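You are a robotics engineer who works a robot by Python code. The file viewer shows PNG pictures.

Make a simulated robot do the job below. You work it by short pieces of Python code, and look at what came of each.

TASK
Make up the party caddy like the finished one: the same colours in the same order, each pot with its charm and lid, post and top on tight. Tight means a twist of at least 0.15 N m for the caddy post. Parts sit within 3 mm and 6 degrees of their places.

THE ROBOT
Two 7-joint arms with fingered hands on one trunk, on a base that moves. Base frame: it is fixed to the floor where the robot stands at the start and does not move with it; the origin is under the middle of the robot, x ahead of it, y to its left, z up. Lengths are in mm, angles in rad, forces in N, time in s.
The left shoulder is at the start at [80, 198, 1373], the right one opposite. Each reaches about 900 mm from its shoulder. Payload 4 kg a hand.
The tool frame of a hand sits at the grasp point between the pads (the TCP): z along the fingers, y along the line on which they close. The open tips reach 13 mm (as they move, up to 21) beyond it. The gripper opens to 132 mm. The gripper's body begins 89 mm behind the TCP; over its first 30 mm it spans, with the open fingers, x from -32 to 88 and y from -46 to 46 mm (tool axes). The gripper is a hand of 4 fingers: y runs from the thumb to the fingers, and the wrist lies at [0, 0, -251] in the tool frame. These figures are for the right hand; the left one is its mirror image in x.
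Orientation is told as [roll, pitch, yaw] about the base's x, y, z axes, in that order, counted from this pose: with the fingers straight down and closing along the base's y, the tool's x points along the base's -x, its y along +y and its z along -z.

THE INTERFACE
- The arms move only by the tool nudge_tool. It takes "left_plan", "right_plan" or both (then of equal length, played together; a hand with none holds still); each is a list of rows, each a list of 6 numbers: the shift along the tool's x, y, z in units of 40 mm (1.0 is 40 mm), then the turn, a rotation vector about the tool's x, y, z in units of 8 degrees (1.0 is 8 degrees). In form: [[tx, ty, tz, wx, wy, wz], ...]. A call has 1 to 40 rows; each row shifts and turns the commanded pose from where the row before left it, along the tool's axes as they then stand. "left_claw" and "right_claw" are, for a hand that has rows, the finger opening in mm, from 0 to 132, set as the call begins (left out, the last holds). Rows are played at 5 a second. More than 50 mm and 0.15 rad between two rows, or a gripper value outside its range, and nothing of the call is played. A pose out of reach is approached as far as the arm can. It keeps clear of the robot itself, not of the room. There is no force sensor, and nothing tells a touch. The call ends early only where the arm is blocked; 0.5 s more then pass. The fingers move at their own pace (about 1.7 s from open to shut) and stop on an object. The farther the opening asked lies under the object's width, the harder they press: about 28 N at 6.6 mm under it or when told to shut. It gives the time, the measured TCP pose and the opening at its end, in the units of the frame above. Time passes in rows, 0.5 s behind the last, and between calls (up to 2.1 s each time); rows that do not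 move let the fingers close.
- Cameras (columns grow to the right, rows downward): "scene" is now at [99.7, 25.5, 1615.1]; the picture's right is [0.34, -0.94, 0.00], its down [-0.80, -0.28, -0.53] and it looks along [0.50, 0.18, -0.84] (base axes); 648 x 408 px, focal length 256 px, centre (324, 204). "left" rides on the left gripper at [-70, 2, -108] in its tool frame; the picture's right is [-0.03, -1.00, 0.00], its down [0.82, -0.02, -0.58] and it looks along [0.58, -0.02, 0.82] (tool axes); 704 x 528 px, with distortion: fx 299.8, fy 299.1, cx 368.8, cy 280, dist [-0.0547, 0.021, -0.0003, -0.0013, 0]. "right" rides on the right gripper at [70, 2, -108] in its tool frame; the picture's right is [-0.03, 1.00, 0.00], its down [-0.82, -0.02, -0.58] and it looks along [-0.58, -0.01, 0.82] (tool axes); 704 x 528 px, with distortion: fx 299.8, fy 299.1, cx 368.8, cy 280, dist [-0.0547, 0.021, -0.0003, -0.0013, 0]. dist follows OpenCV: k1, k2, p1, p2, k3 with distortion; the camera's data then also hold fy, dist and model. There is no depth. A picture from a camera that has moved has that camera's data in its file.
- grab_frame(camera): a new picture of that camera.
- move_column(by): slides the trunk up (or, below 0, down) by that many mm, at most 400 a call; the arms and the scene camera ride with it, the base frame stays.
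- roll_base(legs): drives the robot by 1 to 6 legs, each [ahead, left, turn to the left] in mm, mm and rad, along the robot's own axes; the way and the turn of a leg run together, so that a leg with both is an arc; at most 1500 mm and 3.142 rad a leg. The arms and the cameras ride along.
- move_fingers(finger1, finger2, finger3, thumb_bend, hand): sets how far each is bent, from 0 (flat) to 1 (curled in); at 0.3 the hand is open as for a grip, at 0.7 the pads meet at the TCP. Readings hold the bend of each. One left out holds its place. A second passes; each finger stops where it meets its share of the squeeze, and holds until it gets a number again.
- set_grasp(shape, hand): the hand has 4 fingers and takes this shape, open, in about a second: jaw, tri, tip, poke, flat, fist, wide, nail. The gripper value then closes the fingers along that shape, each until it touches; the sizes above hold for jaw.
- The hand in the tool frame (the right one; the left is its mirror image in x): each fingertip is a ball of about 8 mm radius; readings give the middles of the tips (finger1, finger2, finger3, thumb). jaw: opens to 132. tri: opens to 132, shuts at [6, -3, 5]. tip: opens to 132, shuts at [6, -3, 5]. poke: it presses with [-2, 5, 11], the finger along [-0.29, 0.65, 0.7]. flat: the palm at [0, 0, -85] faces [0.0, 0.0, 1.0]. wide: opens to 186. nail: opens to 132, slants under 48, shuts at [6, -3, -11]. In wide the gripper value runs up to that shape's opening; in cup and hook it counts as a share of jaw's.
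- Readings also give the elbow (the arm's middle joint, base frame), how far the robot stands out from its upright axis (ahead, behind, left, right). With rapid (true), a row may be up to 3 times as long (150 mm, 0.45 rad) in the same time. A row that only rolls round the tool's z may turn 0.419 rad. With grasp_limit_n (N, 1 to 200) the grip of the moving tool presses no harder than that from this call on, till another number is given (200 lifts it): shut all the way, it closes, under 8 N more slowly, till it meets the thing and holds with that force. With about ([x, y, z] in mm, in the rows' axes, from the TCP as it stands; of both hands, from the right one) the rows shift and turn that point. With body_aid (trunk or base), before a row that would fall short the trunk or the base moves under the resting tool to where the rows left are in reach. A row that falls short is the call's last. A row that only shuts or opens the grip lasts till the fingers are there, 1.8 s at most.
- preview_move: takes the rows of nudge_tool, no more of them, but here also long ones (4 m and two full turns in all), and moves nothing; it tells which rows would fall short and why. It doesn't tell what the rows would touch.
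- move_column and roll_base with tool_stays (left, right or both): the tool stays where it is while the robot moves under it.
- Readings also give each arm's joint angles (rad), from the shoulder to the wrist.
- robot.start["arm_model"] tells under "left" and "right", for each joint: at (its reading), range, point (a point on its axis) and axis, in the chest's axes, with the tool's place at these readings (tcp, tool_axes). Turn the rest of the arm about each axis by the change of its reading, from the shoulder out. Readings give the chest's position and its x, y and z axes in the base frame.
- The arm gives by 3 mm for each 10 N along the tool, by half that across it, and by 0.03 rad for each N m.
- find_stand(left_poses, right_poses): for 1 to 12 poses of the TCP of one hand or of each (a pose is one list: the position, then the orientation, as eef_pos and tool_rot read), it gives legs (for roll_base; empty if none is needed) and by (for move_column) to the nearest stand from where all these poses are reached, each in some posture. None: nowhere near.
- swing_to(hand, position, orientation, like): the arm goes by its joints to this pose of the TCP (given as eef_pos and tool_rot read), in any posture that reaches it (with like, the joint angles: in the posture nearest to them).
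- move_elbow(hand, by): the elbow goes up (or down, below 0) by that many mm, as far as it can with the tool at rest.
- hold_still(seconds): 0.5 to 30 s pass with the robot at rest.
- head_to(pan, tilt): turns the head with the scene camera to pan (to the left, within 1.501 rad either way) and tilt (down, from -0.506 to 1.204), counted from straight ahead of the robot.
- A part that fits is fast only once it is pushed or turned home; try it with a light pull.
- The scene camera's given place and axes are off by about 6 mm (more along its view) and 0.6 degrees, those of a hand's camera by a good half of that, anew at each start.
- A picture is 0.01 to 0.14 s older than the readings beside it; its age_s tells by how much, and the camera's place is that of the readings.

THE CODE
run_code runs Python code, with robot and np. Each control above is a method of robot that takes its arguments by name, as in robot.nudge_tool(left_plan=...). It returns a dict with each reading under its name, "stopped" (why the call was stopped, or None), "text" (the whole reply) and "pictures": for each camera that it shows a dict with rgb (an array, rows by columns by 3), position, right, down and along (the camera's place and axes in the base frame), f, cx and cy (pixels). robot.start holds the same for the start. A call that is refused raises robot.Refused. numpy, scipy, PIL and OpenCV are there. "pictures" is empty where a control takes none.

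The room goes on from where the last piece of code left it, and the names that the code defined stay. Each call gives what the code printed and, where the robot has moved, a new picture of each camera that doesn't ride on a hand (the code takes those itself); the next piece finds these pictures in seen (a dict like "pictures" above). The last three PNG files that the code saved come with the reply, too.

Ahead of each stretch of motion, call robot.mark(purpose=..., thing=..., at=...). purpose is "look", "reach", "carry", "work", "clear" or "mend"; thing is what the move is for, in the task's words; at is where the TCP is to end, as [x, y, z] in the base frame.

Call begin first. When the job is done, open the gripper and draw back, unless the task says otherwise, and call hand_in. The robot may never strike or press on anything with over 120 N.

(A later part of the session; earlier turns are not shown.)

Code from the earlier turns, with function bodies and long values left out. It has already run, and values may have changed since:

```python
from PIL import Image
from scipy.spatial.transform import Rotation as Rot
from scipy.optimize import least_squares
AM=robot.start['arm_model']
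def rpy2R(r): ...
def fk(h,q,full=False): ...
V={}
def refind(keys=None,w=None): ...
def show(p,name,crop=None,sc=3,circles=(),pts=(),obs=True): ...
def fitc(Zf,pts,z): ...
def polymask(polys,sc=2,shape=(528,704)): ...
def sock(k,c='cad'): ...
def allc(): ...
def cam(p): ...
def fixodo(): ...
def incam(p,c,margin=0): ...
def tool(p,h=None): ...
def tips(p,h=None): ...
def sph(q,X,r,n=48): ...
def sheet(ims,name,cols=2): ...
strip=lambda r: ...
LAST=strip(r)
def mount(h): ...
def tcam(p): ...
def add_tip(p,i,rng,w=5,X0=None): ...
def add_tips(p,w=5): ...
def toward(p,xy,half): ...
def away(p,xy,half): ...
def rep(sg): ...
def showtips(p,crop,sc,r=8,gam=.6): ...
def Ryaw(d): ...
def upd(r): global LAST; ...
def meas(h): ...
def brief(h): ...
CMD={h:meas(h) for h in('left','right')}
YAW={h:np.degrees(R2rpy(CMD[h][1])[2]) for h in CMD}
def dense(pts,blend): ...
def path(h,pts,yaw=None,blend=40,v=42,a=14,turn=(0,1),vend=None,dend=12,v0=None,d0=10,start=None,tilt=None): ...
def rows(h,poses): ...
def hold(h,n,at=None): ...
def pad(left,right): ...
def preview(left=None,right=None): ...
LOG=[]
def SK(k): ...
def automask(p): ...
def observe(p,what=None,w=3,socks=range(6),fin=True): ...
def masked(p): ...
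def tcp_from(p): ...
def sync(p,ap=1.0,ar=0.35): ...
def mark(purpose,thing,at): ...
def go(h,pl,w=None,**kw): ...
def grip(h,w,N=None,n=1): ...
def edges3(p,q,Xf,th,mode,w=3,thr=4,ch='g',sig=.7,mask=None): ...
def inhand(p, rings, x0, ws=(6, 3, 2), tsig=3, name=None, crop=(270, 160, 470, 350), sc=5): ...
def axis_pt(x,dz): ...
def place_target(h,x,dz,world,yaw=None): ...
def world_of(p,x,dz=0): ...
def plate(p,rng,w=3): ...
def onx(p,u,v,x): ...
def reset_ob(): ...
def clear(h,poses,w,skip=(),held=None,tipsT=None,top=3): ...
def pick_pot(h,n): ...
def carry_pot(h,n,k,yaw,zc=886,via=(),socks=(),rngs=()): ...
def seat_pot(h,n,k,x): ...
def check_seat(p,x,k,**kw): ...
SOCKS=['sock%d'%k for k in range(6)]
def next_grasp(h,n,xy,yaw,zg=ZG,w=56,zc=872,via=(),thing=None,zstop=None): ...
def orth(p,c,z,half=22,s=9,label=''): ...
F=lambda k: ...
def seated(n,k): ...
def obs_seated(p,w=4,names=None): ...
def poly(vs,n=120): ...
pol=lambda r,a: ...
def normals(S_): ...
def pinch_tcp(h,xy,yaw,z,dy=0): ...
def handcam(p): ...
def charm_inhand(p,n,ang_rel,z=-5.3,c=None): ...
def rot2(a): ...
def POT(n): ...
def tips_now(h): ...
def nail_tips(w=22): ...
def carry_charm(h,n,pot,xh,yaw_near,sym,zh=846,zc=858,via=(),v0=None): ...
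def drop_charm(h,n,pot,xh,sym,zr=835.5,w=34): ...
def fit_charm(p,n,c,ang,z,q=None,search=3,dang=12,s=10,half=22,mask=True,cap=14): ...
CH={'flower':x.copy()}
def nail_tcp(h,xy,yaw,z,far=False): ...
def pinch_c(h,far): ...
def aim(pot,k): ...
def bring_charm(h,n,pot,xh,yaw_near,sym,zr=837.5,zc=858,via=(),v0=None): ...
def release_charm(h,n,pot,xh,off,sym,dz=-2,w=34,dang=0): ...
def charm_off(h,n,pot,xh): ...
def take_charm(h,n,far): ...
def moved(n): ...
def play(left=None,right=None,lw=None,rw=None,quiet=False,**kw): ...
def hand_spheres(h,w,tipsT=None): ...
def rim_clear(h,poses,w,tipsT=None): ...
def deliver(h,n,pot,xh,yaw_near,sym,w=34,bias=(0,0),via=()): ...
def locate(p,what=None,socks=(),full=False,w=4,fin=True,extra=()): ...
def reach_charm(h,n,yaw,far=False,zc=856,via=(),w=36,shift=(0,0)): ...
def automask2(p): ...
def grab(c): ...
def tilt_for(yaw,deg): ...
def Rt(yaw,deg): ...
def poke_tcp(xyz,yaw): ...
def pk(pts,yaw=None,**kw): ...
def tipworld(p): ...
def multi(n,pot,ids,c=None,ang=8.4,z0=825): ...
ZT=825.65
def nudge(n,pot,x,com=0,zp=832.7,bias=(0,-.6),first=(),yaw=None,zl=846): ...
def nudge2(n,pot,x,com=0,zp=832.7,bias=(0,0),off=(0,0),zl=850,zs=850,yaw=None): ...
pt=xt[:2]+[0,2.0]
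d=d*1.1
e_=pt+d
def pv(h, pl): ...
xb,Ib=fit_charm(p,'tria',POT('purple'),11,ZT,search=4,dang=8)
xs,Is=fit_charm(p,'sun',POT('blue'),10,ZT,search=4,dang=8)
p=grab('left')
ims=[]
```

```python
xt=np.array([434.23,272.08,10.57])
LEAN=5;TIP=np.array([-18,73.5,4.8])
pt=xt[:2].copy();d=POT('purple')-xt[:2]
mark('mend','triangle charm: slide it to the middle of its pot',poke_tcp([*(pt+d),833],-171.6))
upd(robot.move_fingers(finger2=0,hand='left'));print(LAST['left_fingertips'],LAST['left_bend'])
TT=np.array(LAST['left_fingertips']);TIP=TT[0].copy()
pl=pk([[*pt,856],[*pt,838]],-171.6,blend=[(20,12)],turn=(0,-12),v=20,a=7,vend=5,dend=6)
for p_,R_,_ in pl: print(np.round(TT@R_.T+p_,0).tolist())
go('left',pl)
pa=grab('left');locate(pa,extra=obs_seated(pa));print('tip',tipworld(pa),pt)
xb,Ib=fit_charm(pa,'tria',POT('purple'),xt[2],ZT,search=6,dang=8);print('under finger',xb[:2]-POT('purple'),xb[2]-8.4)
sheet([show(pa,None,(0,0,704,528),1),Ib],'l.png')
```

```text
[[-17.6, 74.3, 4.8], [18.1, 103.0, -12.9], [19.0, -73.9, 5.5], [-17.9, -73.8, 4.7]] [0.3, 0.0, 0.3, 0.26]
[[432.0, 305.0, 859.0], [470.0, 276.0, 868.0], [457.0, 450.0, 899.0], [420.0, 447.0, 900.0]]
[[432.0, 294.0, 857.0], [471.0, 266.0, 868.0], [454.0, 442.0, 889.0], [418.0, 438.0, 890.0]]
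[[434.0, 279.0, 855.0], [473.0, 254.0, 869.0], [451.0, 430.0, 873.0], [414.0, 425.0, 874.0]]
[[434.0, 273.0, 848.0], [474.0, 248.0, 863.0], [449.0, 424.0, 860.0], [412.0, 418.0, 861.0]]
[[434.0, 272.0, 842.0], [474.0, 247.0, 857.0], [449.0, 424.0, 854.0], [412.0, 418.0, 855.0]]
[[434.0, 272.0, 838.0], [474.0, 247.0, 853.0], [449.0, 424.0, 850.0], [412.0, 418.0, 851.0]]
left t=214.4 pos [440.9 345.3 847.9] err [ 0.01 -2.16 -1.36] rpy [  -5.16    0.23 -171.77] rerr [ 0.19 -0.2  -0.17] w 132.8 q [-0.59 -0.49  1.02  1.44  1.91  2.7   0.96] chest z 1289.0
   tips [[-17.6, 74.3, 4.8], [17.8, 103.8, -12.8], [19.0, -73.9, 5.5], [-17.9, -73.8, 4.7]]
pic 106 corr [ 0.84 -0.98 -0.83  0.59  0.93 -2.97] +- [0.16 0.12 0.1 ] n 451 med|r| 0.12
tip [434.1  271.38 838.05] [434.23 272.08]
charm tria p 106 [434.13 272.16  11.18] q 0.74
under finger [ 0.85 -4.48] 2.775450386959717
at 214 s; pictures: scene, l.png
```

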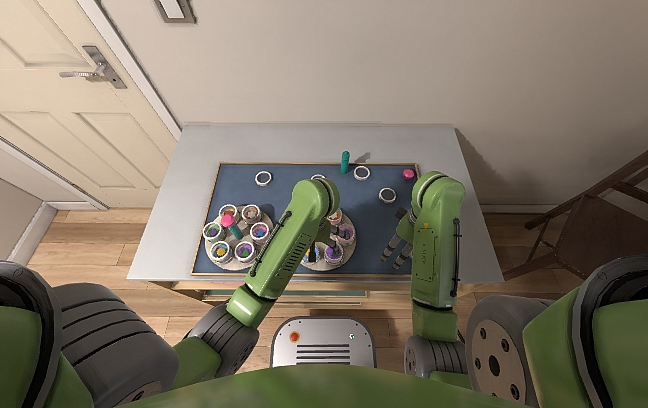

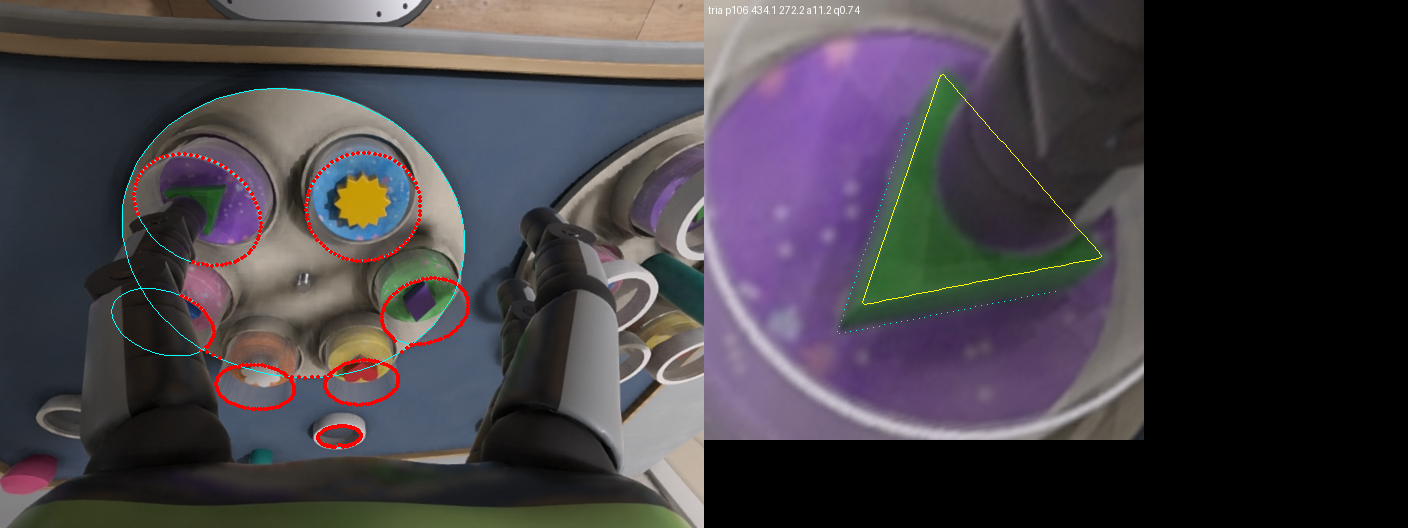

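```python
go('left',pk([[*(pt+[0,.5]),832.8]],v=4,a=3,vend=2,dend=3),quiet=True)
pa=grab('left');locate(pa,extra=obs_seated(pa));print('tip',tipworld(pa),pt)
xa,Ia=fit_charm(pa,'tria',POT('purple'),xt[2],ZT,search=6,dang=8);print('under finger',xa[:2]-POT('purple'),xa[2]-8.4)
d=POT('purple')-xa[:2];d=d*1.12;print(d);e_=pt+[0,.5]+d
go('left',pk([[*e_,832.8]],v=2.5,a=3))
pb=grab('left');locate(pb,extra=obs_seated(pb));print('tip',tipworld(pb),e_)
xb,Ib=fit_charm(pb,'tria',POT('purple'),xt[2],ZT,search=5,dang=8);print('under finger',xb[:2]-POT('purple'),xb[2]-8.4)
sheet([show(q_,None,(60,120,320,320),2.2,obs=False) for q_ in(pa,pb)]+[Ia,Ib],'l.png')
```

```text
pic 107 corr [-0.   -1.22 -1.56 -0.32 -0.62 -0.11] +- [0.16 0.11 0.1 ] n 440 med|r| 0.1
tip [433.45 271.28 833.41] [434.23 272.08]
charm tria p 107 [434.48 271.54  10.13] q 0.76
under finger [ 1.2 -5.1] 1.7323793510512164
[-1.35  5.71]
left t=216.3 pos [440.7 352.9 843.4] err [ 1.16 -0.77 -0.66] rpy [  -4.93    0.06 -171.72] rerr [-0.06 -0.07 -0.12] w 134.7 q [-0.57 -0.51  1.02  1.44  1.97  2.63  1.  ] chest z 1291.6
   tips [[-17.6, 75.8, 4.1], [17.8, 103.8, -12.8], [19.0, -73.9, 5.5], [-17.9, -73.8, 4.7]]
pic 108 corr [ 0.25 -0.64 -1.22  0.34 -0.42 -0.67] +- [0.16 0.11 0.1 ] n 412 med|r| 0.11
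tip [432.79 275.78 833.64] [432.88 278.29]
charm tria p 108 [433.6  275.36  10.13] q 0.76
under finger [ 0.32 -1.28] 1.732923339296926
at 216 s; pictures: scene, l.png
```

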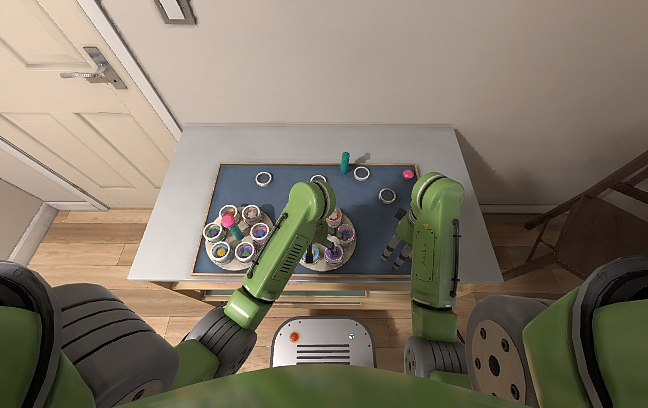

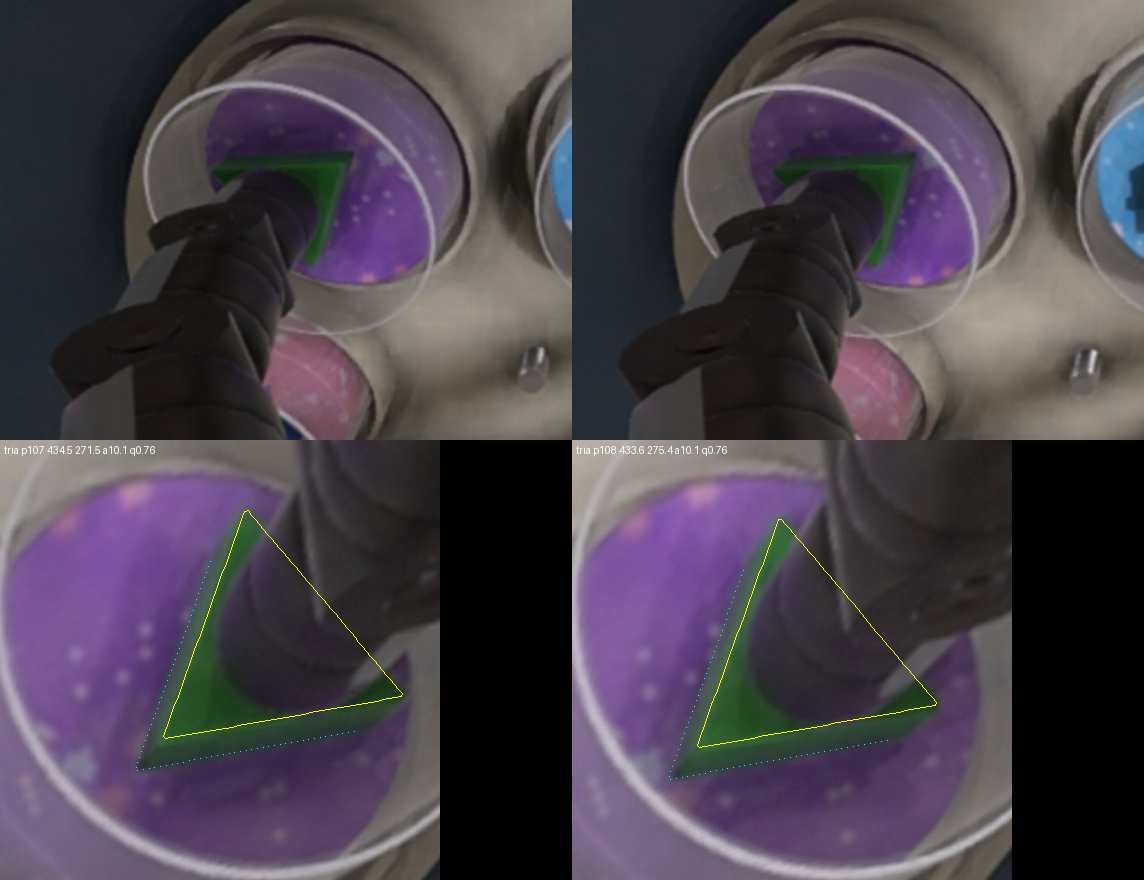

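```python
mark('clear','triangle charm',CMD['left'][0]+[0,0,25])
z0=LAST['chest position'][2]
upd(robot.move_column(by=25));dz=LAST['chest position'][2]-z0;print(dz)
for h in CMD: CMD[h]=(CMD[h][0]+[0,0,25],CMD[h][1])
brief('left');brief('right')
p=grab('left');locate(p,extra=obs_seated(p))
ims=[]
for n,pot in(('tria','purple'),('sun','blue'),('flower','orange'),('diam','green')):
    x,I=fit_charm(p,n,POT(pot),9,ZT,search=4,dang=8);print('   ',n,x[:2]-POT(pot),x[2]-8.4);ims.append(I)
sheet(ims,'l.png',2)
for h in CMD: print(h,robot.preview_move(**{h+'_plan':[[0,0,0,0,0,0]]})['text'])
```

```text
20.5
left t=217.4 pos [440.5 354.  867.5] err [ 0.96  0.33 -1.56] rpy [  -5.04    0.17 -171.83] rerr [ 0.07 -0.16 -0.23] w 133.3 q [-0.58 -0.52  1.05  1.42  1.97  2.63  1.01] chest z 1312.1
   tips [[-17.7, 74.1, 5.5], [17.8, 103.8, -12.8], [19.0, -73.9, 5.5], [-17.9, -73.8, 4.7]]
right t=217.4 pos [487.1  89.5 881.8] err [0.6 0.1 0.1] rpy [-0.23 -0.06 61.54] rerr [ 0.04 -0.05  0.09] w 131.0 q [ 0.1  -0.71  1.09  1.61  2.06  2.62 -0.53] chest z 1312.1
   tips [[18.3, 73.7, 5.2], [-18.3, 74.2, 5.5], [-18.5, -73.5, 4.7], [18.8, -73.9, 5.1]]
pic 109 corr [-0.39 -0.92 -1.39  1.38 -0.03 -0.29] +- [0.19 0.15 0.12] n 450 med|r| 0.11
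charm tria p 109 [433.03 276.33  10.57] q 0.84
    tria [-0.25 -0.31] 2.174412362313925
charm sun p 109 [422.68 345.11   9.85] q 0.86
    sun [-0.13  0.08] 1.4462216684031564
charm flower p 109 [553.47 295.46  11.68] q 0.67
    flower [0.24 1.03] 3.2812508170707932
charm diam p 109 [479.54 389.27   3.99] q 0.70
    diam [1.56 0.08] -4.408717829085859
left every row is in reach
left fingertips at the last pose, as now bent (base frame): [[433.0, 279.0, 856.0], [473.0, 253.0, 871.0], [447.0, 430.0, 869.0], [411.0, 425.0, 869.0]]
right every row is in reach
right fingertips at the last pose, as now bent (base frame): [[412.0, 109.0, 876.0], [429.0, 141.0, 876.0], [560.0, 71.0, 876.0], [542.0, 39.0, 876.0]]
at 217 s; pictures: scene, l.png
```

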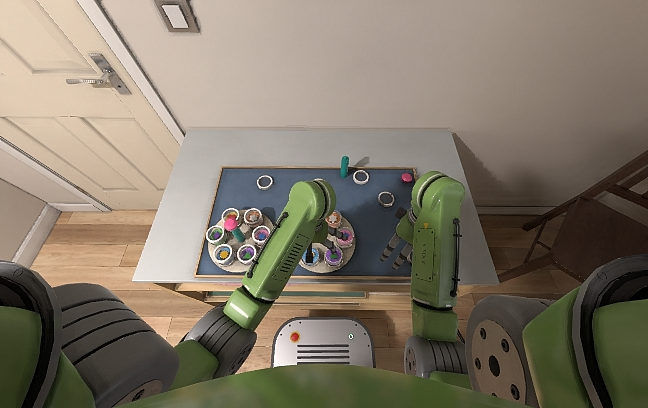

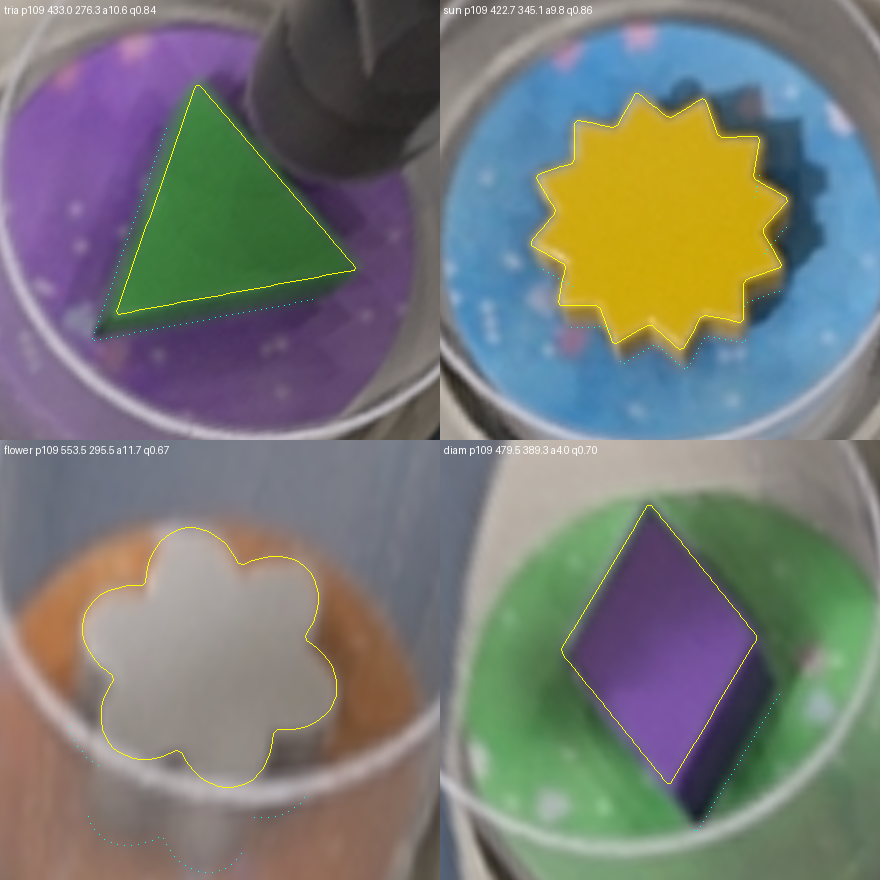

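```python
CH['tria']=np.array([433.03,276.33,10.57])
ZL=801.3
mark('reach','lids',[*V['lidA'],ZL])
plL=path('left',[[*(CMD['left'][0][:2]+[25,0]),874],[*V['lidE'],868],[*V['lidE'],818]],-231.6,blend=[30,(60,30)],turn=(5,-35),vend=14,dend=18)
plR=path('right',[[*V['lidA'],862],[*V['lidA'],818]],95,blend=[(30,25)],turn=(0,-25),v=16,a=6,vend=10,dend=18)
print(len(plL),len(plR),clear('left',plL,100),clear('left',plL,60),clear('right',plR,56))
play(left=plL,right=plR,lw=60,rw=54)
pl_=grab('left');pr_=grab('right')
for p in(pl_,pr_): locate(p,extra=obs_seated(p));print(tcp_from(p)[0]-CMD[p['cam']][0])
sheet([show(pl_,None,(0,0,704,528),1),show(pr_,None,(0,0,704,528),1)],'l.png')
```

```text
12 9 [('purple', 15.0), ('orange', 19.5), ('yellow', 24.5)] [('lidE', 11.6), ('blue', 17.5), ('purple', 20.1)] [('lidA', 10.3), ('lidB', 25.4), ('pink', 106.6)]
STOPPED: stopped in row 3 (right hand): the arm was blocked (arm near the robot's body); the commanded pose is now the measured one
left t=218.6 pos [445.5 354.  868.5] err [-243.86  -11.46   50.5 ] rpy [  -5.1     0.06 -172.06] rerr [ 4.93 -2.04 59.5 ] w 94.6 q [-0.57 -0.51  1.06  1.39  1.95  2.65  0.98] chest z 1310.3
   tips [[-18.5, 48.0, 4.6], [17.8, 49.5, 4.6], [18.0, -49.7, 5.4], [-17.6, -58.1, 4.5]]
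right t=218.6 pos [485.   85.1 882. ] err [ 9.9  60.69 64.  ] rpy [-0.17  0.06 62.74] rerr [ -0.09  -0.16 -32.26] w 92.6 q [ 0.12 -0.7   1.08  1.62  2.04  2.65 -0.59] chest z 1310.3
   tips [[17.4, 47.7, 5.0], [-18.5, 49.0, 6.3], [-18.5, -49.6, 6.1], [17.7, -55.0, 5.9]]
Traceback (most recent call last):
  File "code96", line 7, in <module>
    play(left=plL,right=plR,lw=60,rw=54)
    ~~~~^^^^^^^^^^^^^^^^^^^^^^^^^^^^^^^^
  File "code55", line 10, in play
    r=_play(left,right,lw,rw,quiet,**kw)
  File "code16", line 65, in play
    raise RuntimeError('stopped')
RuntimeError: stopped
at 219 s; pictures: scene
```

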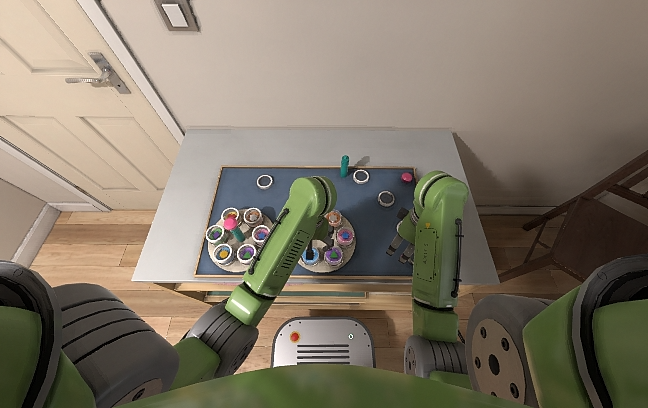

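```python
print({k:LAST[k] for k in('left_elbow','right_elbow','chest position','left_joint angles','right_joint angles','trunk travel left (down, up)')})
for h in('left','right'):
    print(h,[j['range'] for j in robot.start['arm_model'][h]['joints']] if 'joints' in robot.start['arm_model'][h] else robot.start['arm_model'][h])
    t,R=meas(h);CMD[h]=(t,R);YAW[h]=np.degrees(LAST[h+'_tool_rot'][2])
print(CMD,YAW)
for h in CMD: print(h,robot.preview_move(**{h+'_plan':[[0,0,0,0,0,0]]})['text'],np.array(LAST[h+'_fingertips'])@CMD[h][1].T+CMD[h][0])
```

```text
{'left_elbow': [176.0, 448.8, 1040.2], 'right_elbow': [190.3, 78.4, 1037.7], 'chest position': [93.9, 257.6, 1310.3], 'left_joint angles': [-0.569, -0.506, 1.065, 1.389, 1.953, 2.646, 0.983], 'right_joint angles': [0.12, -0.705, 1.082, 1.621, 2.035, 2.649, -0.588], 'trunk travel left (down, up)': [-720.0, 120.0]}
left {'at': [0.63792, -0.70616, 1.34094, 1.42541, 1.84708, 2.8599, 2.77996], 'range': [[-1.8675, 1.8675], [-1.15192, 2.16421], [-0.45379, 1.65806], [0.03491, 2.56563], [-2.86234, 2.86234], [-2.86234, 2.86234], [-3.00197, 3.00197]], 'point': [[78.6, 196.5, 100.4], [78.7, 196.6, 0.3], [-8.7, 131.8, -127.6], [94.7, 208.5, -241.3], [177.5, 269.9, -227.0], [324.6, 378.8, -129.3], [324.6, 378.9, -199.3]], 'axis': [[-0.0009, -0.0007, 1.0], [0.5955, -0.8034, 0.0], [0.5955, -0.8034, 0.0], [0.5955, -0.8034, 0.0], [-0.7086, -0.5252, -0.4712], [-0.8105, -0.3067, 0.4991], [-0.0011, -0.0007, 1.0]], 'slides': [False, False, False, False, False, False, False], 'tcp': [324.8, 379.0, -380.6], 'tool_axes': [[-1.0, -0.0001, -0.0011], [-0.0001, 1.0, 0.0007], [0.0011, 0.0007, -1.0]]}
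right {'at': [-0.74438, -0.6346, 1.32628, 1.36886, 1.84708, 2.8599, 1.02067], 'range': [[-1.8675, 1.8675], [-1.15192, 2.16421], [-0.45379, 1.65806], [0.03491, 2.56563], [-2.86234, 2.86234], [-2.86234, 2.86234], [-3.00197, 3.00197]], 'point': [[78.6, -198.5, 100.1], [78.7, -198.5, 0.1], [5.6, -265.8, -135.3], [104.9, -174.4, -241.5], [180.7, -104.5, -227.2], [315.3, 19.4, -129.4], [315.4, 19.5, -199.4]], 'axis': [[0.0009, 0.0007, -1.0], [0.6775, -0.7356, 0.0001], [0.6775, -0.7356, 0.0001], [0.6775, -0.7356, 0.0001], [0.6487, 0.5975, 0.4714], [0.4534, 0.7386, -0.4989], [0.0011, 0.001, -1.0]], 'slides': [False, False, False, False, False, False, False], 'tcp': [315.6, 19.7, -380.8], 'tool_axes': [[-1.0, 0.0001, -0.0011], [0.0001, 1.0, 0.001], [0.0011, 0.001, -1.0]]}
{'left': (array([445.5, 354. , 868.5]), array([[ 0.99,  0.14, -0.01],
       [ 0.14, -0.99,  0.09],
       [ 0.  , -0.09, -1.  ]])), 'right': (array([485. ,  85.1, 882. ]), array([[-0.46, -0.89,  0.  ],
       [-0.89,  0.46, -0.  ],
       [ 0.  , -0.  , -1.  ]]))} {'left': np.float64(-172.05922587778622), 'right': np.float64(62.73887856682514)}
left every row is in reach
left fingertips at the last pose, as now bent (base frame): [[434.0, 316.0, 860.0], [470.0, 320.0, 860.0], [459.0, 395.0, 867.0], [423.0, 396.0, 867.0]] [[433.73 304.5  859.63]
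 [469.89 308.03 859.54]
 [456.42 405.99 867.56]
 [420.02 409.28 869.16]]
right every row is in reach
right fingertips at the last pose, as now bent (base frame): [[445.0, 87.0, 875.0], [462.0, 118.0, 874.0], [524.0, 86.0, 875.0], [509.0, 53.0, 875.0]] [[434.64  91.47 876.87]
 [449.93 123.97 875.53]
 [537.58  78.81 876.03]
 [525.8   44.16 876.28]]
at 219 s; pictures: scene
```

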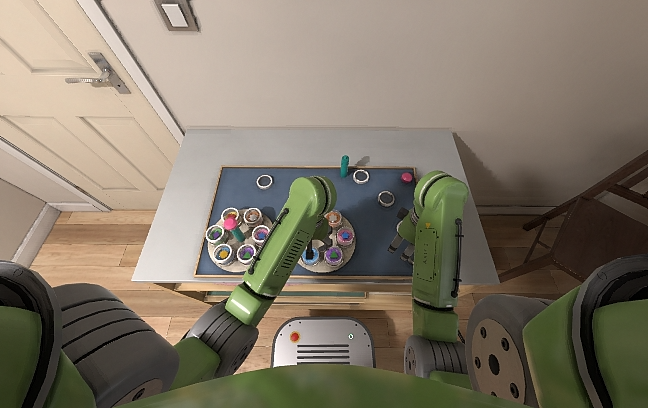

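```python
def inchest(X,L=None):
    L=L or LAST;A=np.array(L['chest axes']);return A@(np.array(X)-np.array(L['chest position']))
A_=np.array(LAST['chest axes']);print(A_)
seen_=[]
for L,_ in LOG:
    q=np.array(L['right_joint angles']);P=fk('right',q,True)[2]
    seen_.append((round(P[2][1],0),round(P[2][0]),round(P[2][2]),np.round(P[3],0).tolist(),q.round(2).tolist(),np.round(L['right_eef_pos']).tolist(),L['time_s']))
seen_.sort(key=lambda s:-s[0]);pr=None
for s in seen_[:40]:
    if s[4]!=pr: print(s)
    pr=s[4]
def family(h,pos,yaw,q2s):
    m=AM[h];rg=np.array(m['range']);pc=inchest(pos);Rc=A_@Ryaw(yaw);q0=np.array(LAST[h+'_joint angles']);out=[]
    for q2 in q2s:
        def f(q):
            p,Rq=fk(h,q);return np.r_[p-pc,200*Rot.from_matrix(Rq@Rc.T).as_rotvec(),300*(q[1]-q2)]
        s=least_squares(f,np.clip(q0,rg[:,0]+1e-3,rg[:,1]-1e-3),bounds=(rg[:,0],rg[:,1]));P=fk(h,s.x,True)[2]
        print('  ',s.x.round(2),'res %.1f'%np.linalg.norm(s.fun),'J3',P[2].round(0),'J4',P[3].round(0))
for pos,yaw in (([485,85,882],62.7),([475,24,860],90),([475,24,801],95)):
    print(pos,yaw);family('right',pos,yaw,(-.9,-.7,-.5,-.3,-.1))
```

```text
[[ 0.99  0.16 -0.  ]
 [-0.16  0.99  0.  ]
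 [ 0.    0.    1.  ]]
(np.float64(-178.0), 134, -157, [263.0, -131.0, -260.0], [-0.35, 0.35, 0.36, 1.04, 2.36, 2.19, 0.83], [644.0, 319.0, 786.0], 121.7)
(np.float64(-179.0), 131, -158, [263.0, -131.0, -257.0], [-0.35, 0.34, 0.41, 1.06, 2.32, 2.27, 0.79], [644.0, 318.0, 802.0], 124.2)
(np.float64(-185.0), -29, -128, [65.0, -197.0, -271.0], [0.12, -0.7, 1.08, 1.62, 2.04, 2.65, -0.59], [485.0, 85.0, 882.0], 218.6)
(np.float64(-186.0), -39, -119, [64.0, -197.0, -255.0], [0.11, -0.79, 1.23, 1.54, 2.08, 2.59, -0.5], [486.0, 90.0, 857.0], 131.1)
(np.float64(-186.0), -39, -119, [64.0, -197.0, -256.0], [0.11, -0.79, 1.22, 1.54, 2.08, 2.59, -0.5], [486.0, 90.0, 857.0], 134.5)
(np.float64(-186.0), -39, -119, [64.0, -197.0, -256.0], [0.11, -0.78, 1.22, 1.54, 2.09, 2.58, -0.5], [486.0, 88.0, 856.0], 142.0)
(np.float64(-186.0), -39, -119, [64.0, -197.0, -257.0], [0.11, -0.78, 1.21, 1.54, 2.09, 2.58, -0.5], [486.0, 88.0, 856.0], 144.0)
(np.float64(-186.0), -39, -119, [64.0, -197.0, -256.0], [0.11, -0.78, 1.22, 1.54, 2.09, 2.58, -0.5], [486.0, 88.0, 856.0], 148.2)
(np.float64(-186.0), -38, -120, [65.0, -197.0, -257.0], [0.11, -0.78, 1.21, 1.54, 2.07, 2.61, -0.52], [486.0, 88.0, 856.0], 160.8)
(np.float64(-186.0), -39, -119, [64.0, -197.0, -257.0], [0.11, -0.78, 1.21, 1.55, 2.07, 2.61, -0.52], [486.0, 88.0, 856.0], 170.1)
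(np.float64(-186.0), -36, -122, [65.0, -197.0, -261.0], [0.11, -0.76, 1.18, 1.56, 2.07, 2.61, -0.52], [486.0, 88.0, 856.0], 176.9)
(np.float64(-186.0), -33, -124, [65.0, -197.0, -265.0], [0.11, -0.74, 1.14, 1.58, 2.06, 2.62, -0.53], [486.0, 88.0, 856.0], 186.8)
[485, 85, 882] 62.7
   [ 0.12 -0.9   1.4   1.38  2.23  2.4  -0.4 ] res 0.0 J3 [ -52. -182. -104.] J4 [  59. -196. -235.]
   [ 0.12 -0.7   1.09  1.61  2.03  2.66 -0.6 ] res 0.0 J3 [ -29. -185. -128.] J4 [  68. -197. -270.]
   [ 0.12 -0.51  0.76  1.84  1.84  2.86 -0.78] res 7.6 J3 [  -2. -188. -147.] J4 [  73. -198. -301.]
   [ 0.12 -0.31  0.33  2.13  1.84  2.86 -0.78] res 22.2 J3 [  28. -192. -160.] J4 [  67. -197. -327.]
   [ 0.12 -0.1  -0.12  2.4   1.84  2.86 -0.78] res 28.2 J3 [  62. -196. -167.] J4 [  60. -196. -339.]
[475, 24, 860] 90
   [ 0.34 -0.9   1.34  1.39  2.29  2.31 -1.03] res 0.0 J3 [ -45. -154. -104.] J4 [  52. -189. -241.]
   [ 0.34 -0.7   1.02  1.62  2.13  2.53 -1.19] res 0.0 J3 [ -23. -162. -128.] J4 [  59. -191. -276.]
   [ 0.34 -0.5   0.7   1.84  1.92  2.79 -1.41] res 0.0 J3 [   3. -171. -147.] J4 [  68. -194. -305.]
   [ 0.34 -0.31  0.31  2.1   1.84  2.86 -1.48] res 10.0 J3 [  31. -181. -160.] J4 [  66. -194. -328.]
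   [ 0.34 -0.1  -0.12  2.35  1.84  2.86 -1.48] res 15.9 J3 [  63. -193. -167.] J4 [  61. -192. -339.]
[475, 24, 801] 95
   [ 0.35 -0.9   1.32  1.22  2.47  2.01 -0.94] res 0.0 J3 [ -45. -154. -104.] J4 [  50. -188. -243.]
   [ 0.35 -0.7   0.96  1.5   2.36  2.2  -1.05] res 0.0 J3 [ -23. -162. -128.] J4 [  51. -188. -281.]
   [ 0.35 -0.5   0.61  1.75  2.25  2.37 -1.16] res 0.0 J3 [   3. -171. -147.] J4 [  54. -189. -310.]
   [ 0.35 -0.3   0.25  1.98  2.16  2.49 -1.25] res 0.0 J3 [  32. -182. -160.] J4 [  58. -191. -330.]
   [ 0.35 -0.1  -0.13  2.19  2.11  2.56 -1.3 ] res 0.0 J3 [  63. -193. -167.] J4 [  60. -191. -339.]
at 219 s; pictures: none, as the robot has not moved
```

```python
print(LAST['robot x, y, heading'],LAST['stands out'])
b0=np.array(LAST['robot x, y, heading'])
mark('reach','lid near the right corner',[*V['lidA'],ZL])
r=upd(robot.roll_base(legs=[[-12,-85,0]]));b1=np.array(LAST['robot x, y, heading']);print(b1,r['stopped'])
Rz=rpy2R([0,0,b1[2]-b0[2]])@rpy2R([0,0,0]).T
for h in CMD:
    t,R=CMD[h];CMD[h]=(Rz@(t-[*b0[:2],0])+[*b1[:2],0],Rz@R);YAW[h]+=np.degrees(b1[2]-b0[2]);brief(h)
pl_=grab('left');pr_=grab('right')
for p in(pl_,pr_): locate(p,extra=obs_seated(p),w=6);print(tcp_from(p)[0]-CMD[p['cam']][0],tool(p)[0]-CMD[p['cam']][0])
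sheet([show(pl_,None,(0,0,704,528),1),show(pr_,None,(0,0,704,528),1)],'l.png')
```

```text
[95.6, 256.9, 0.158] [433.0, 275.0, 320.0, 312.0]
[ 97.5  172.4    0.16] None
left t=221.8 pos [447.9 265.8 868.7] err [ 0.69 -4.4   0.2 ] rpy [  -5.44    0.06 -171.94] rerr [0.34 0.05 0.  ] w 60.0 q [-0.57 -0.51  1.08  1.38  1.94  2.66  0.97] chest z 1307.2
   tips [[-17.7, 37.4, 4.5], [17.7, 38.2, 4.6], [18.3, -36.9, 6.6], [-18.3, -38.2, 4.5]]
right t=221.8 pos [486.8  -1.6 880.9] err [-0.44 -2.98 -1.1 ] rpy [ 0.06 -0.23 62.85] rerr [0.36 0.07 0.  ] w 53.2 q [ 0.12 -0.69  1.07  1.63  2.    2.68 -0.62] chest z 1307.2
   tips [[18.2, 35.2, 5.7], [-18.2, 35.2, 4.8], [-18.2, -33.4, 5.7], [17.9, -35.3, 5.2]]
pic 110 corr [-0.33 -0.62 -0.01 -3.57 -4.05 -3.32] +- [0.13 0.18 0.11] n 433 med|r| 0.24
[ 1.16 -3.87  1.6 ] [ 0.69 -4.4   0.2 ]
pic 111 corr [ 0.3   2.44 -0.31 -3.15 -0.2   1.06] +- [0.36 0.36 0.36] n 182 med|r| 0.07
[ 1.03 -3.08 -0.45] [-0.44 -2.98 -1.1 ]
at 222 s; pictures: scene, l.png
```

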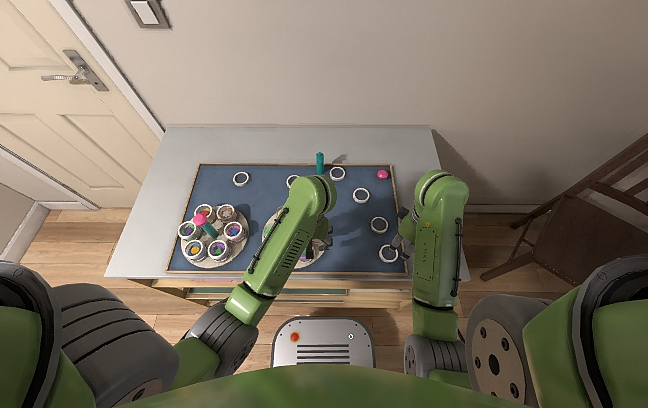

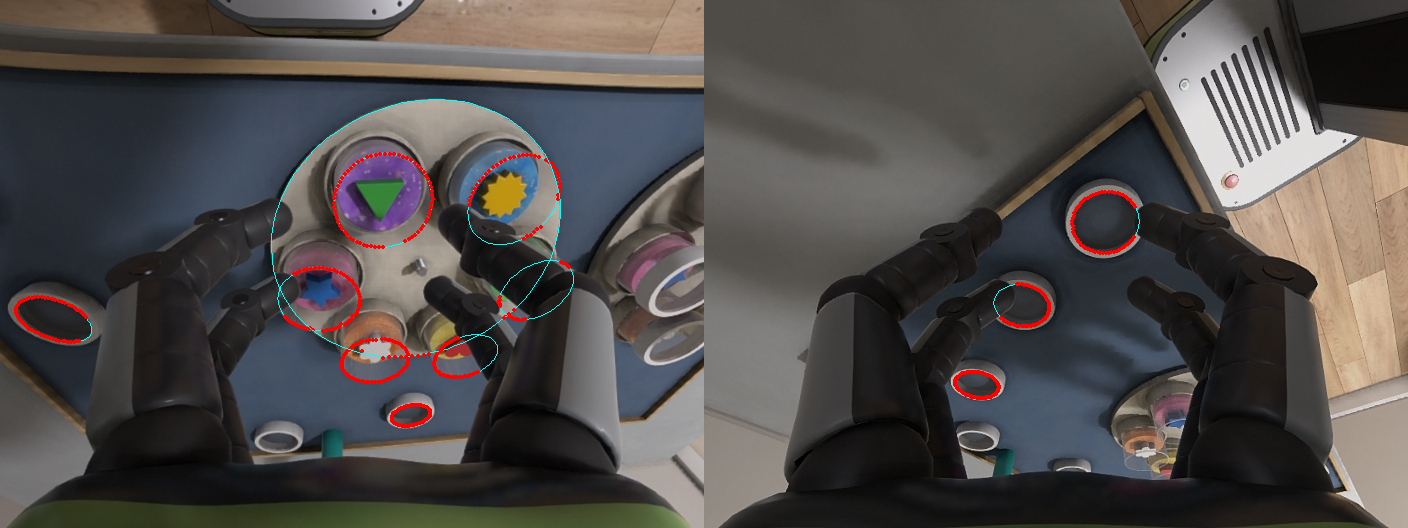

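```python
pl_=grab('left');pr_=grab('right')
for p in(pl_,pr_):
    locate(p,extra=obs_seated(p),w=6);h=p['cam'];print(tcp_from(p)[0]-CMD[h][0],tool(p)[0]-CMD[h][0],np.degrees(Rot.from_matrix(tool(p)[1]@CMD[h][1].T).as_rotvec()),np.degrees(Rot.from_matrix(tcp_from(p)[1]@CMD[h][1].T).as_rotvec()),p['st']['robot x, y, heading'],p['st']['chest position'],p['st']['chest axes'])
    print(tips_now(h),p['st'][h+'_fingertips'])
```

```text
pic 112 corr [-0.32 -0.61 -0.   -3.53 -4.05 -3.3 ] +- [0.13 0.18 0.11] n 437 med|r| 0.23
[ 1.16 -3.87  1.6 ] [ 0.69 -4.4   0.2 ] [0.34 0.05 0.  ] [-0.04 -0.11  0.05] [97.5, 172.4, 0.16] [97.1, 167.2, 1307.2] [[0.9868, 0.1622, -0.0008], [-0.1622, 0.9868, 0.003], [0.0013, -0.0028, 1.0]]
[[-16.74  38.84   5.05]
 [ 19.47  39.92   4.99]
 [ 18.95 -35.13   5.66]
 [-16.26 -36.16   4.72]] [[-17.7, 37.4, 4.5], [17.7, 38.2, 4.6], [18.3, -36.9, 6.6], [-18.3, -38.2, 4.5]]
pic 113 corr [ 0.3   2.44 -0.31 -3.15 -0.21  1.07] +- [0.36 0.36 0.36] n 182 med|r| 0.07
[ 1.03 -3.08 -0.45] [-0.44 -2.98 -1.1 ] [0.36 0.07 0.  ] [ 0.41 -0.09 -0.19] [97.5, 172.4, 0.16] [97.1, 167.2, 1307.2] [[0.9868, 0.1622, -0.0008], [-0.1622, 0.9868, 0.003], [0.0013, -0.0028, 1.0]]
[[ 18.24  34.76   5.91]
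 [-17.99  34.24   5.88]
 [-18.24 -34.19   6.08]
 [ 18.42 -35.01   6.12]] [[18.2, 35.2, 5.7], [-18.2, 35.2, 4.8], [-18.2, -33.4, 5.7], [17.9, -35.3, 5.2]]
at 222 s; pictures: scene
```

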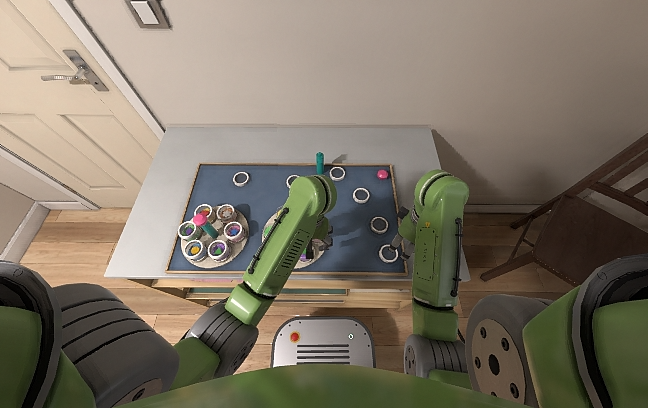

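```python
mark('reach','lids',[*V['lidA'],ZL])
plL=path('left',[[*(CMD['left'][0][:2]+[25,10]),872],[*V['lidE'],868],[*V['lidE'],818]],-231.6,blend=[30,(60,30)],turn=(5,-35),vend=14,dend=18)
plR=path('right',[[*V['lidA'],858],[*V['lidA'],818]],95,blend=[(15,20)],turn=(0,-20),v=14,a=6,vend=10,dend=18)
print(len(plL),len(plR),clear('left',plL,60),clear('right',plR,54))
play(left=plL,right=plR)
pl_=grab('left');pr_=grab('right')
for p in(pl_,pr_): locate(p,extra=obs_seated(p));print(tcp_from(p)[0]-CMD[p['cam']][0])
sheet([show(pl_,None,(0,0,704,528),1),show(pr_,None,(0,0,704,528),1)],'l.png')
```

```text
12 8 [('lidE', 11.6), ('pink', 16.8), ('orange', 19.2)] [('lidA', 9.7), ('lidB', 26.1), ('lidC', 135.3)]
left t=224.5 pos [690.4 364.8 818.3] err [ 1.04 -0.66  0.3 ] rpy [ -0.06  -0.11 128.46] rerr [0.13 0.03 0.06] w 60.0 q [-0.19  0.5   0.48  0.61  2.52  1.93  0.07] chest z 1311.6
   tips [[-17.7, 37.4, 4.5], [17.7, 38.2, 4.6], [18.3, -36.9, 6.6], [-18.3, -38.2, 4.5]]
right t=224.5 pos [474.8  24.6 817.4] err [-0.3   0.19 -0.6 ] rpy [ 0.17 -0.11 94.82] rerr [ 0.1   0.18 -0.18] w 53.2 q [ 0.04 -0.69  0.91  1.61  2.29  2.31 -0.81] chest z 1311.6
   tips [[18.2, 35.2, 5.7], [-18.2, 35.2, 4.8], [-18.2, -33.4, 5.7], [17.9, -35.3, 5.2]]
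pic 114 corr [-0.52  0.26 -1.53 -2.01 -0.58 -0.93] +- [0.26 0.26 0.29] n 143 med|r| 0.07
[ 1.73 -0.04  2.67]
pic 115 corr [ 1.54  1.02 -1.55 -0.51 -1.04  1.39] +- [0.18 0.27 0.25] n 154 med|r| 0.13
[ 0.75 -1.11  1.41]
at 225 s; pictures: scene, l.png
```

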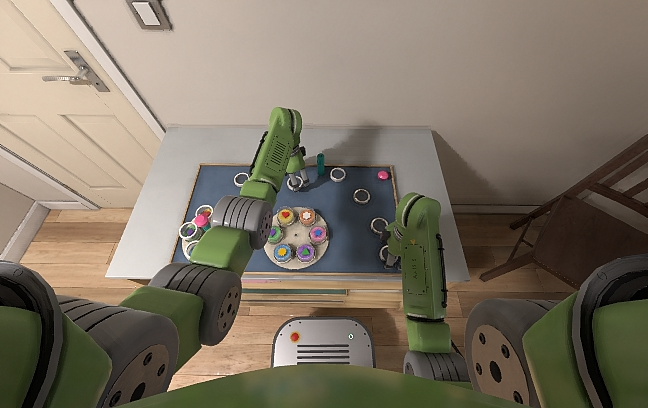

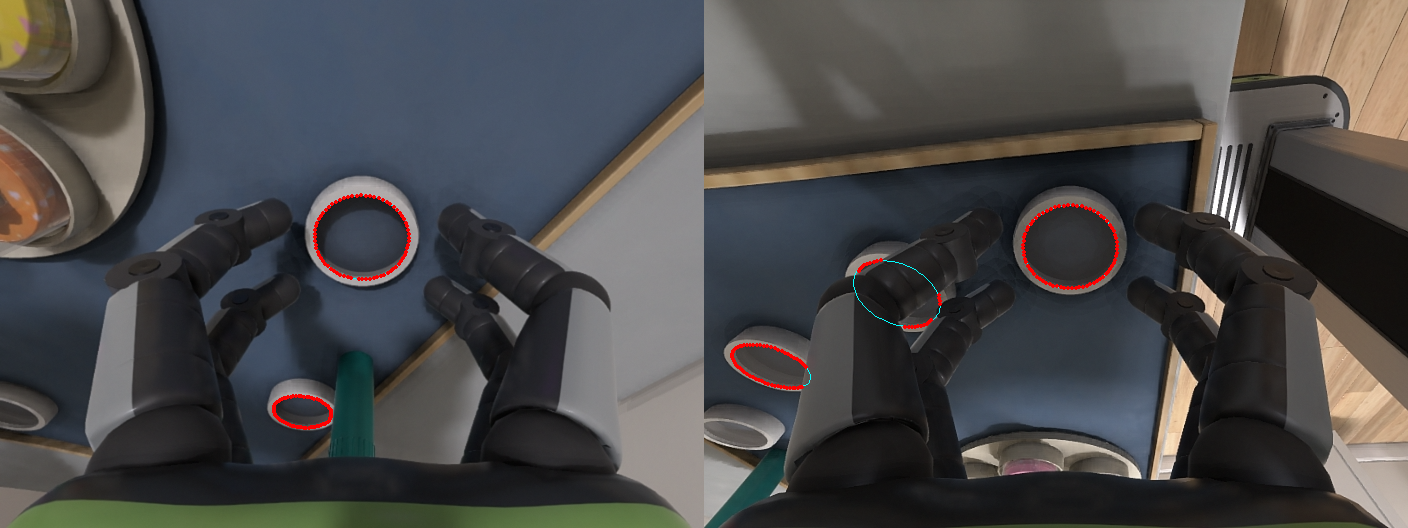

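```python
RL=[(0,22.65,'+',None,dict(thr=6,ch='min'))]
xl=inhand(pl_,RL,[0,0,18],name='a.png',crop=(290,160,440,310));xr=inhand(pr_,RL,[0,0,18],name='b.png',crop=(290,160,440,310))
sheet([Image.open('a.png'),Image.open('b.png'),show(pl_,None,(290,160,440,310),5,obs=False),show(pr_,None,(290,160,440,310),5,obs=False)],'l.png')
import os;os.remove('a.png');os.remove('b.png')
```

```text
inhand [-1.01  1.27 19.53  0.    0.24] rms 0.1 [89]
inhand [-1.25  0.56 18.41  0.26 -0.5 ] rms 0.15 [90]
at 225 s; pictures: l.png
```

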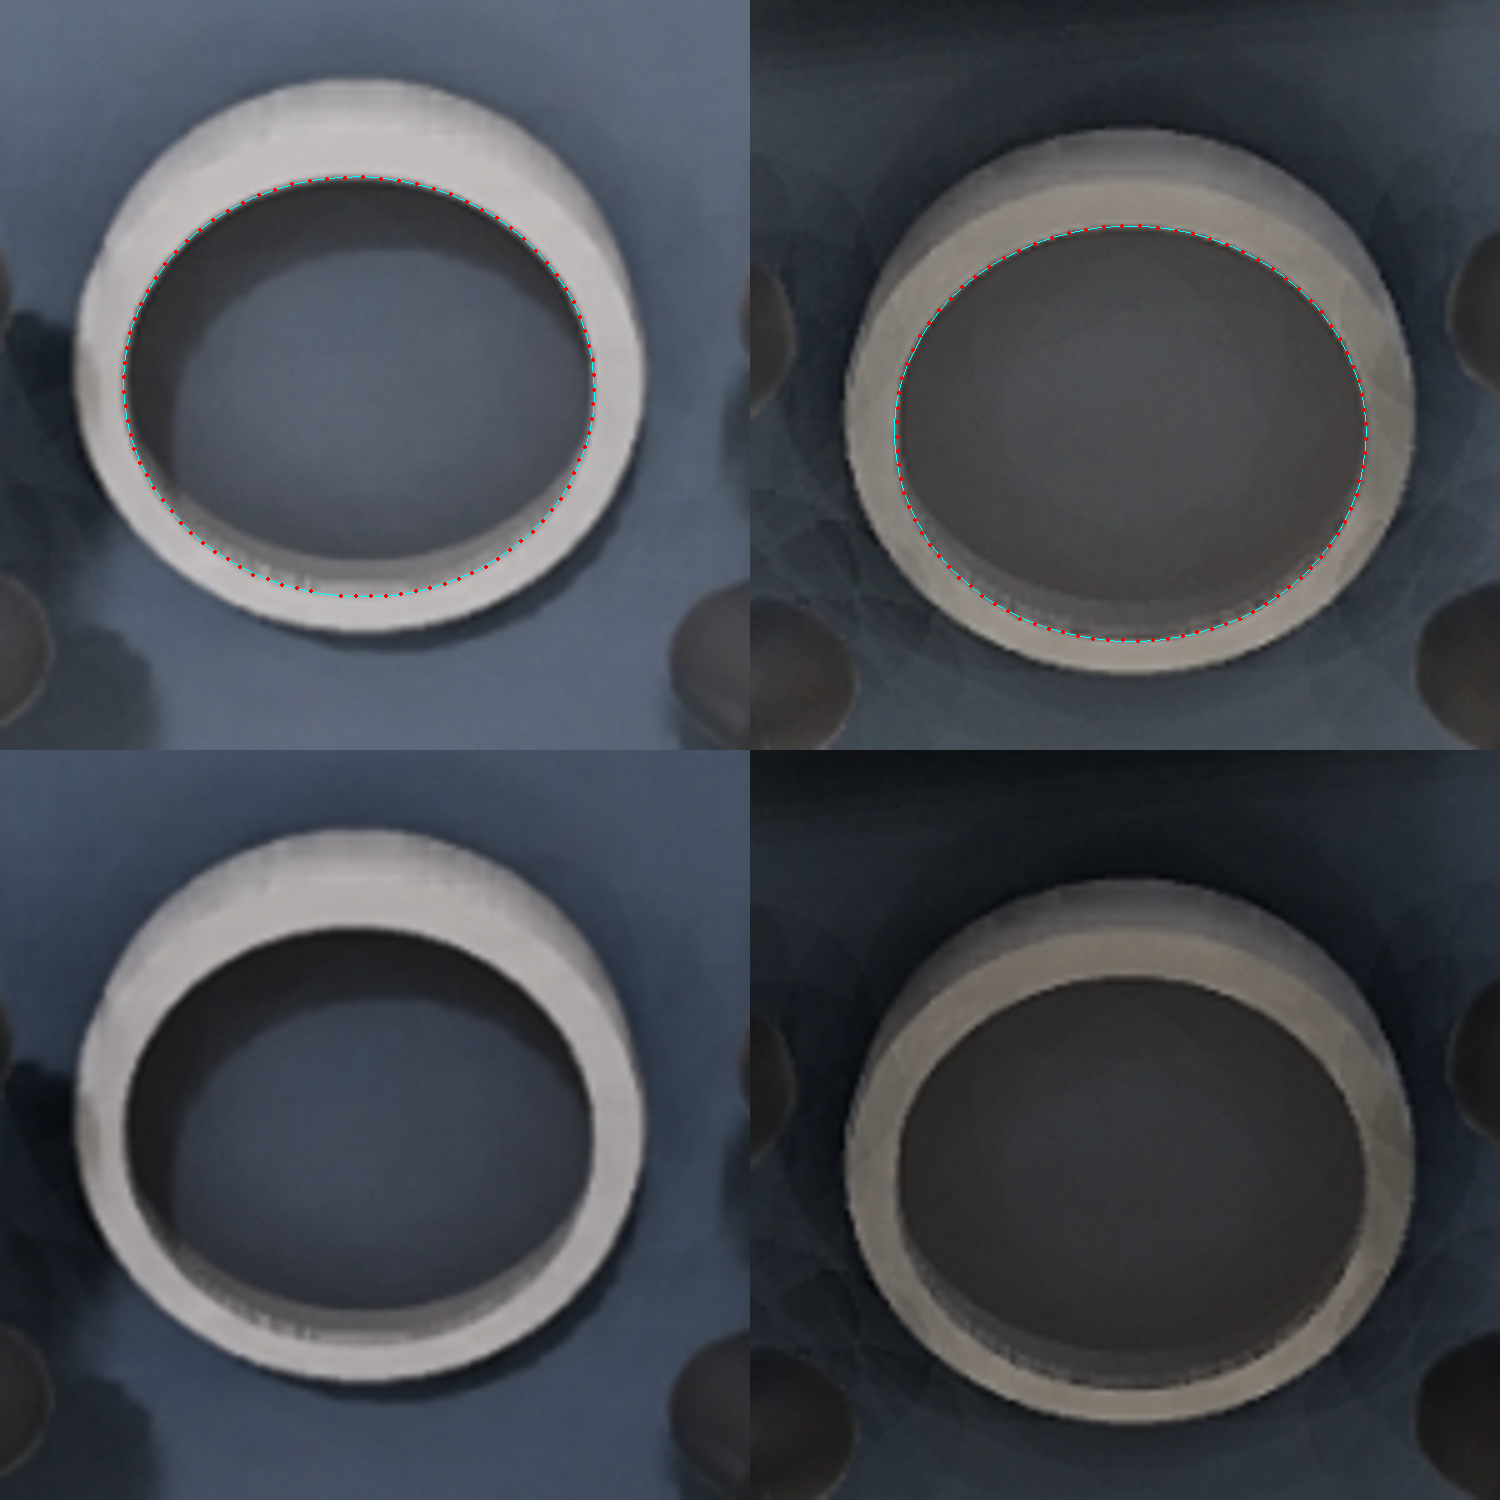

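```python
def to_lid(h,x,**kw):
    t,R=CMD[h];return path(h,[t+R@[x[0],x[1],0]+[0,0,-5],t+R@[x[0],x[1],x[2]-1.7]],blend=4,v=9,a=5,vend=4,dend=4,**kw)
play(left=to_lid('left',xl),right=to_lid('right',xr),quiet=True)
pl_=grab('left');pr_=grab('right');inhand(pl_,RL,[0,0,2]);inhand(pr_,RL,[0,0,2])
play(left=hold('left',1),right=hold('right',1),lw=30,rw=30,grasp_limit_n=22)
pl_=grab('left');pr_=grab('right')
xl=inhand(pl_,RL,[0,0,2]);xr=inhand(pr_,RL,[0,0,2])
sheet([show(q,None,(240,150,500,380),2.7,obs=False) for q in(pl_,pr_)],'l.png')
```

```text
inhand [-0.66 -0.76  3.35 -0.15  0.09] rms 0.1 [90]
inhand [ 0.19  0.95  2.81  0.08 -0.28] rms 0.32 [90]
left t=227.2 pos [689.  363.4 803.3] err [ 1.26 -2.06  3.13] rpy [  0.11   0.06 128.4 ] rerr [-0.12  0.05 -0.  ] w 36.7 q [-0.19  0.52  0.43  0.6   2.55  1.87  0.1 ] chest z 1311.8
   tips [[-18.6, 28.6, 4.9], [18.2, 28.6, 4.7], [18.3, -24.3, 4.2], [-20.0, -23.7, 4.8]]
right t=227.2 pos [475.2  25.6 802.6] err [ 0.77 -0.    1.31] rpy [ 0.29 -0.11 94.82] rerr [ 0.09  0.3  -0.18] w 38.6 q [ 0.03 -0.66  0.85  1.6   2.33  2.25 -0.76] chest z 1311.8
   tips [[18.1, 27.7, 3.4], [-17.6, 28.3, 3.8], [-18.0, -25.4, 4.3], [18.4, -24.4, 3.9]]
inhand [-0.23  1.97  2.56  0.64  0.75] rms 0.14 [89]
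inhand [-0.85  2.01  1.96  0.28 -0.76] rms 0.43 [79]
at 227 s; pictures: scene, l.png
```

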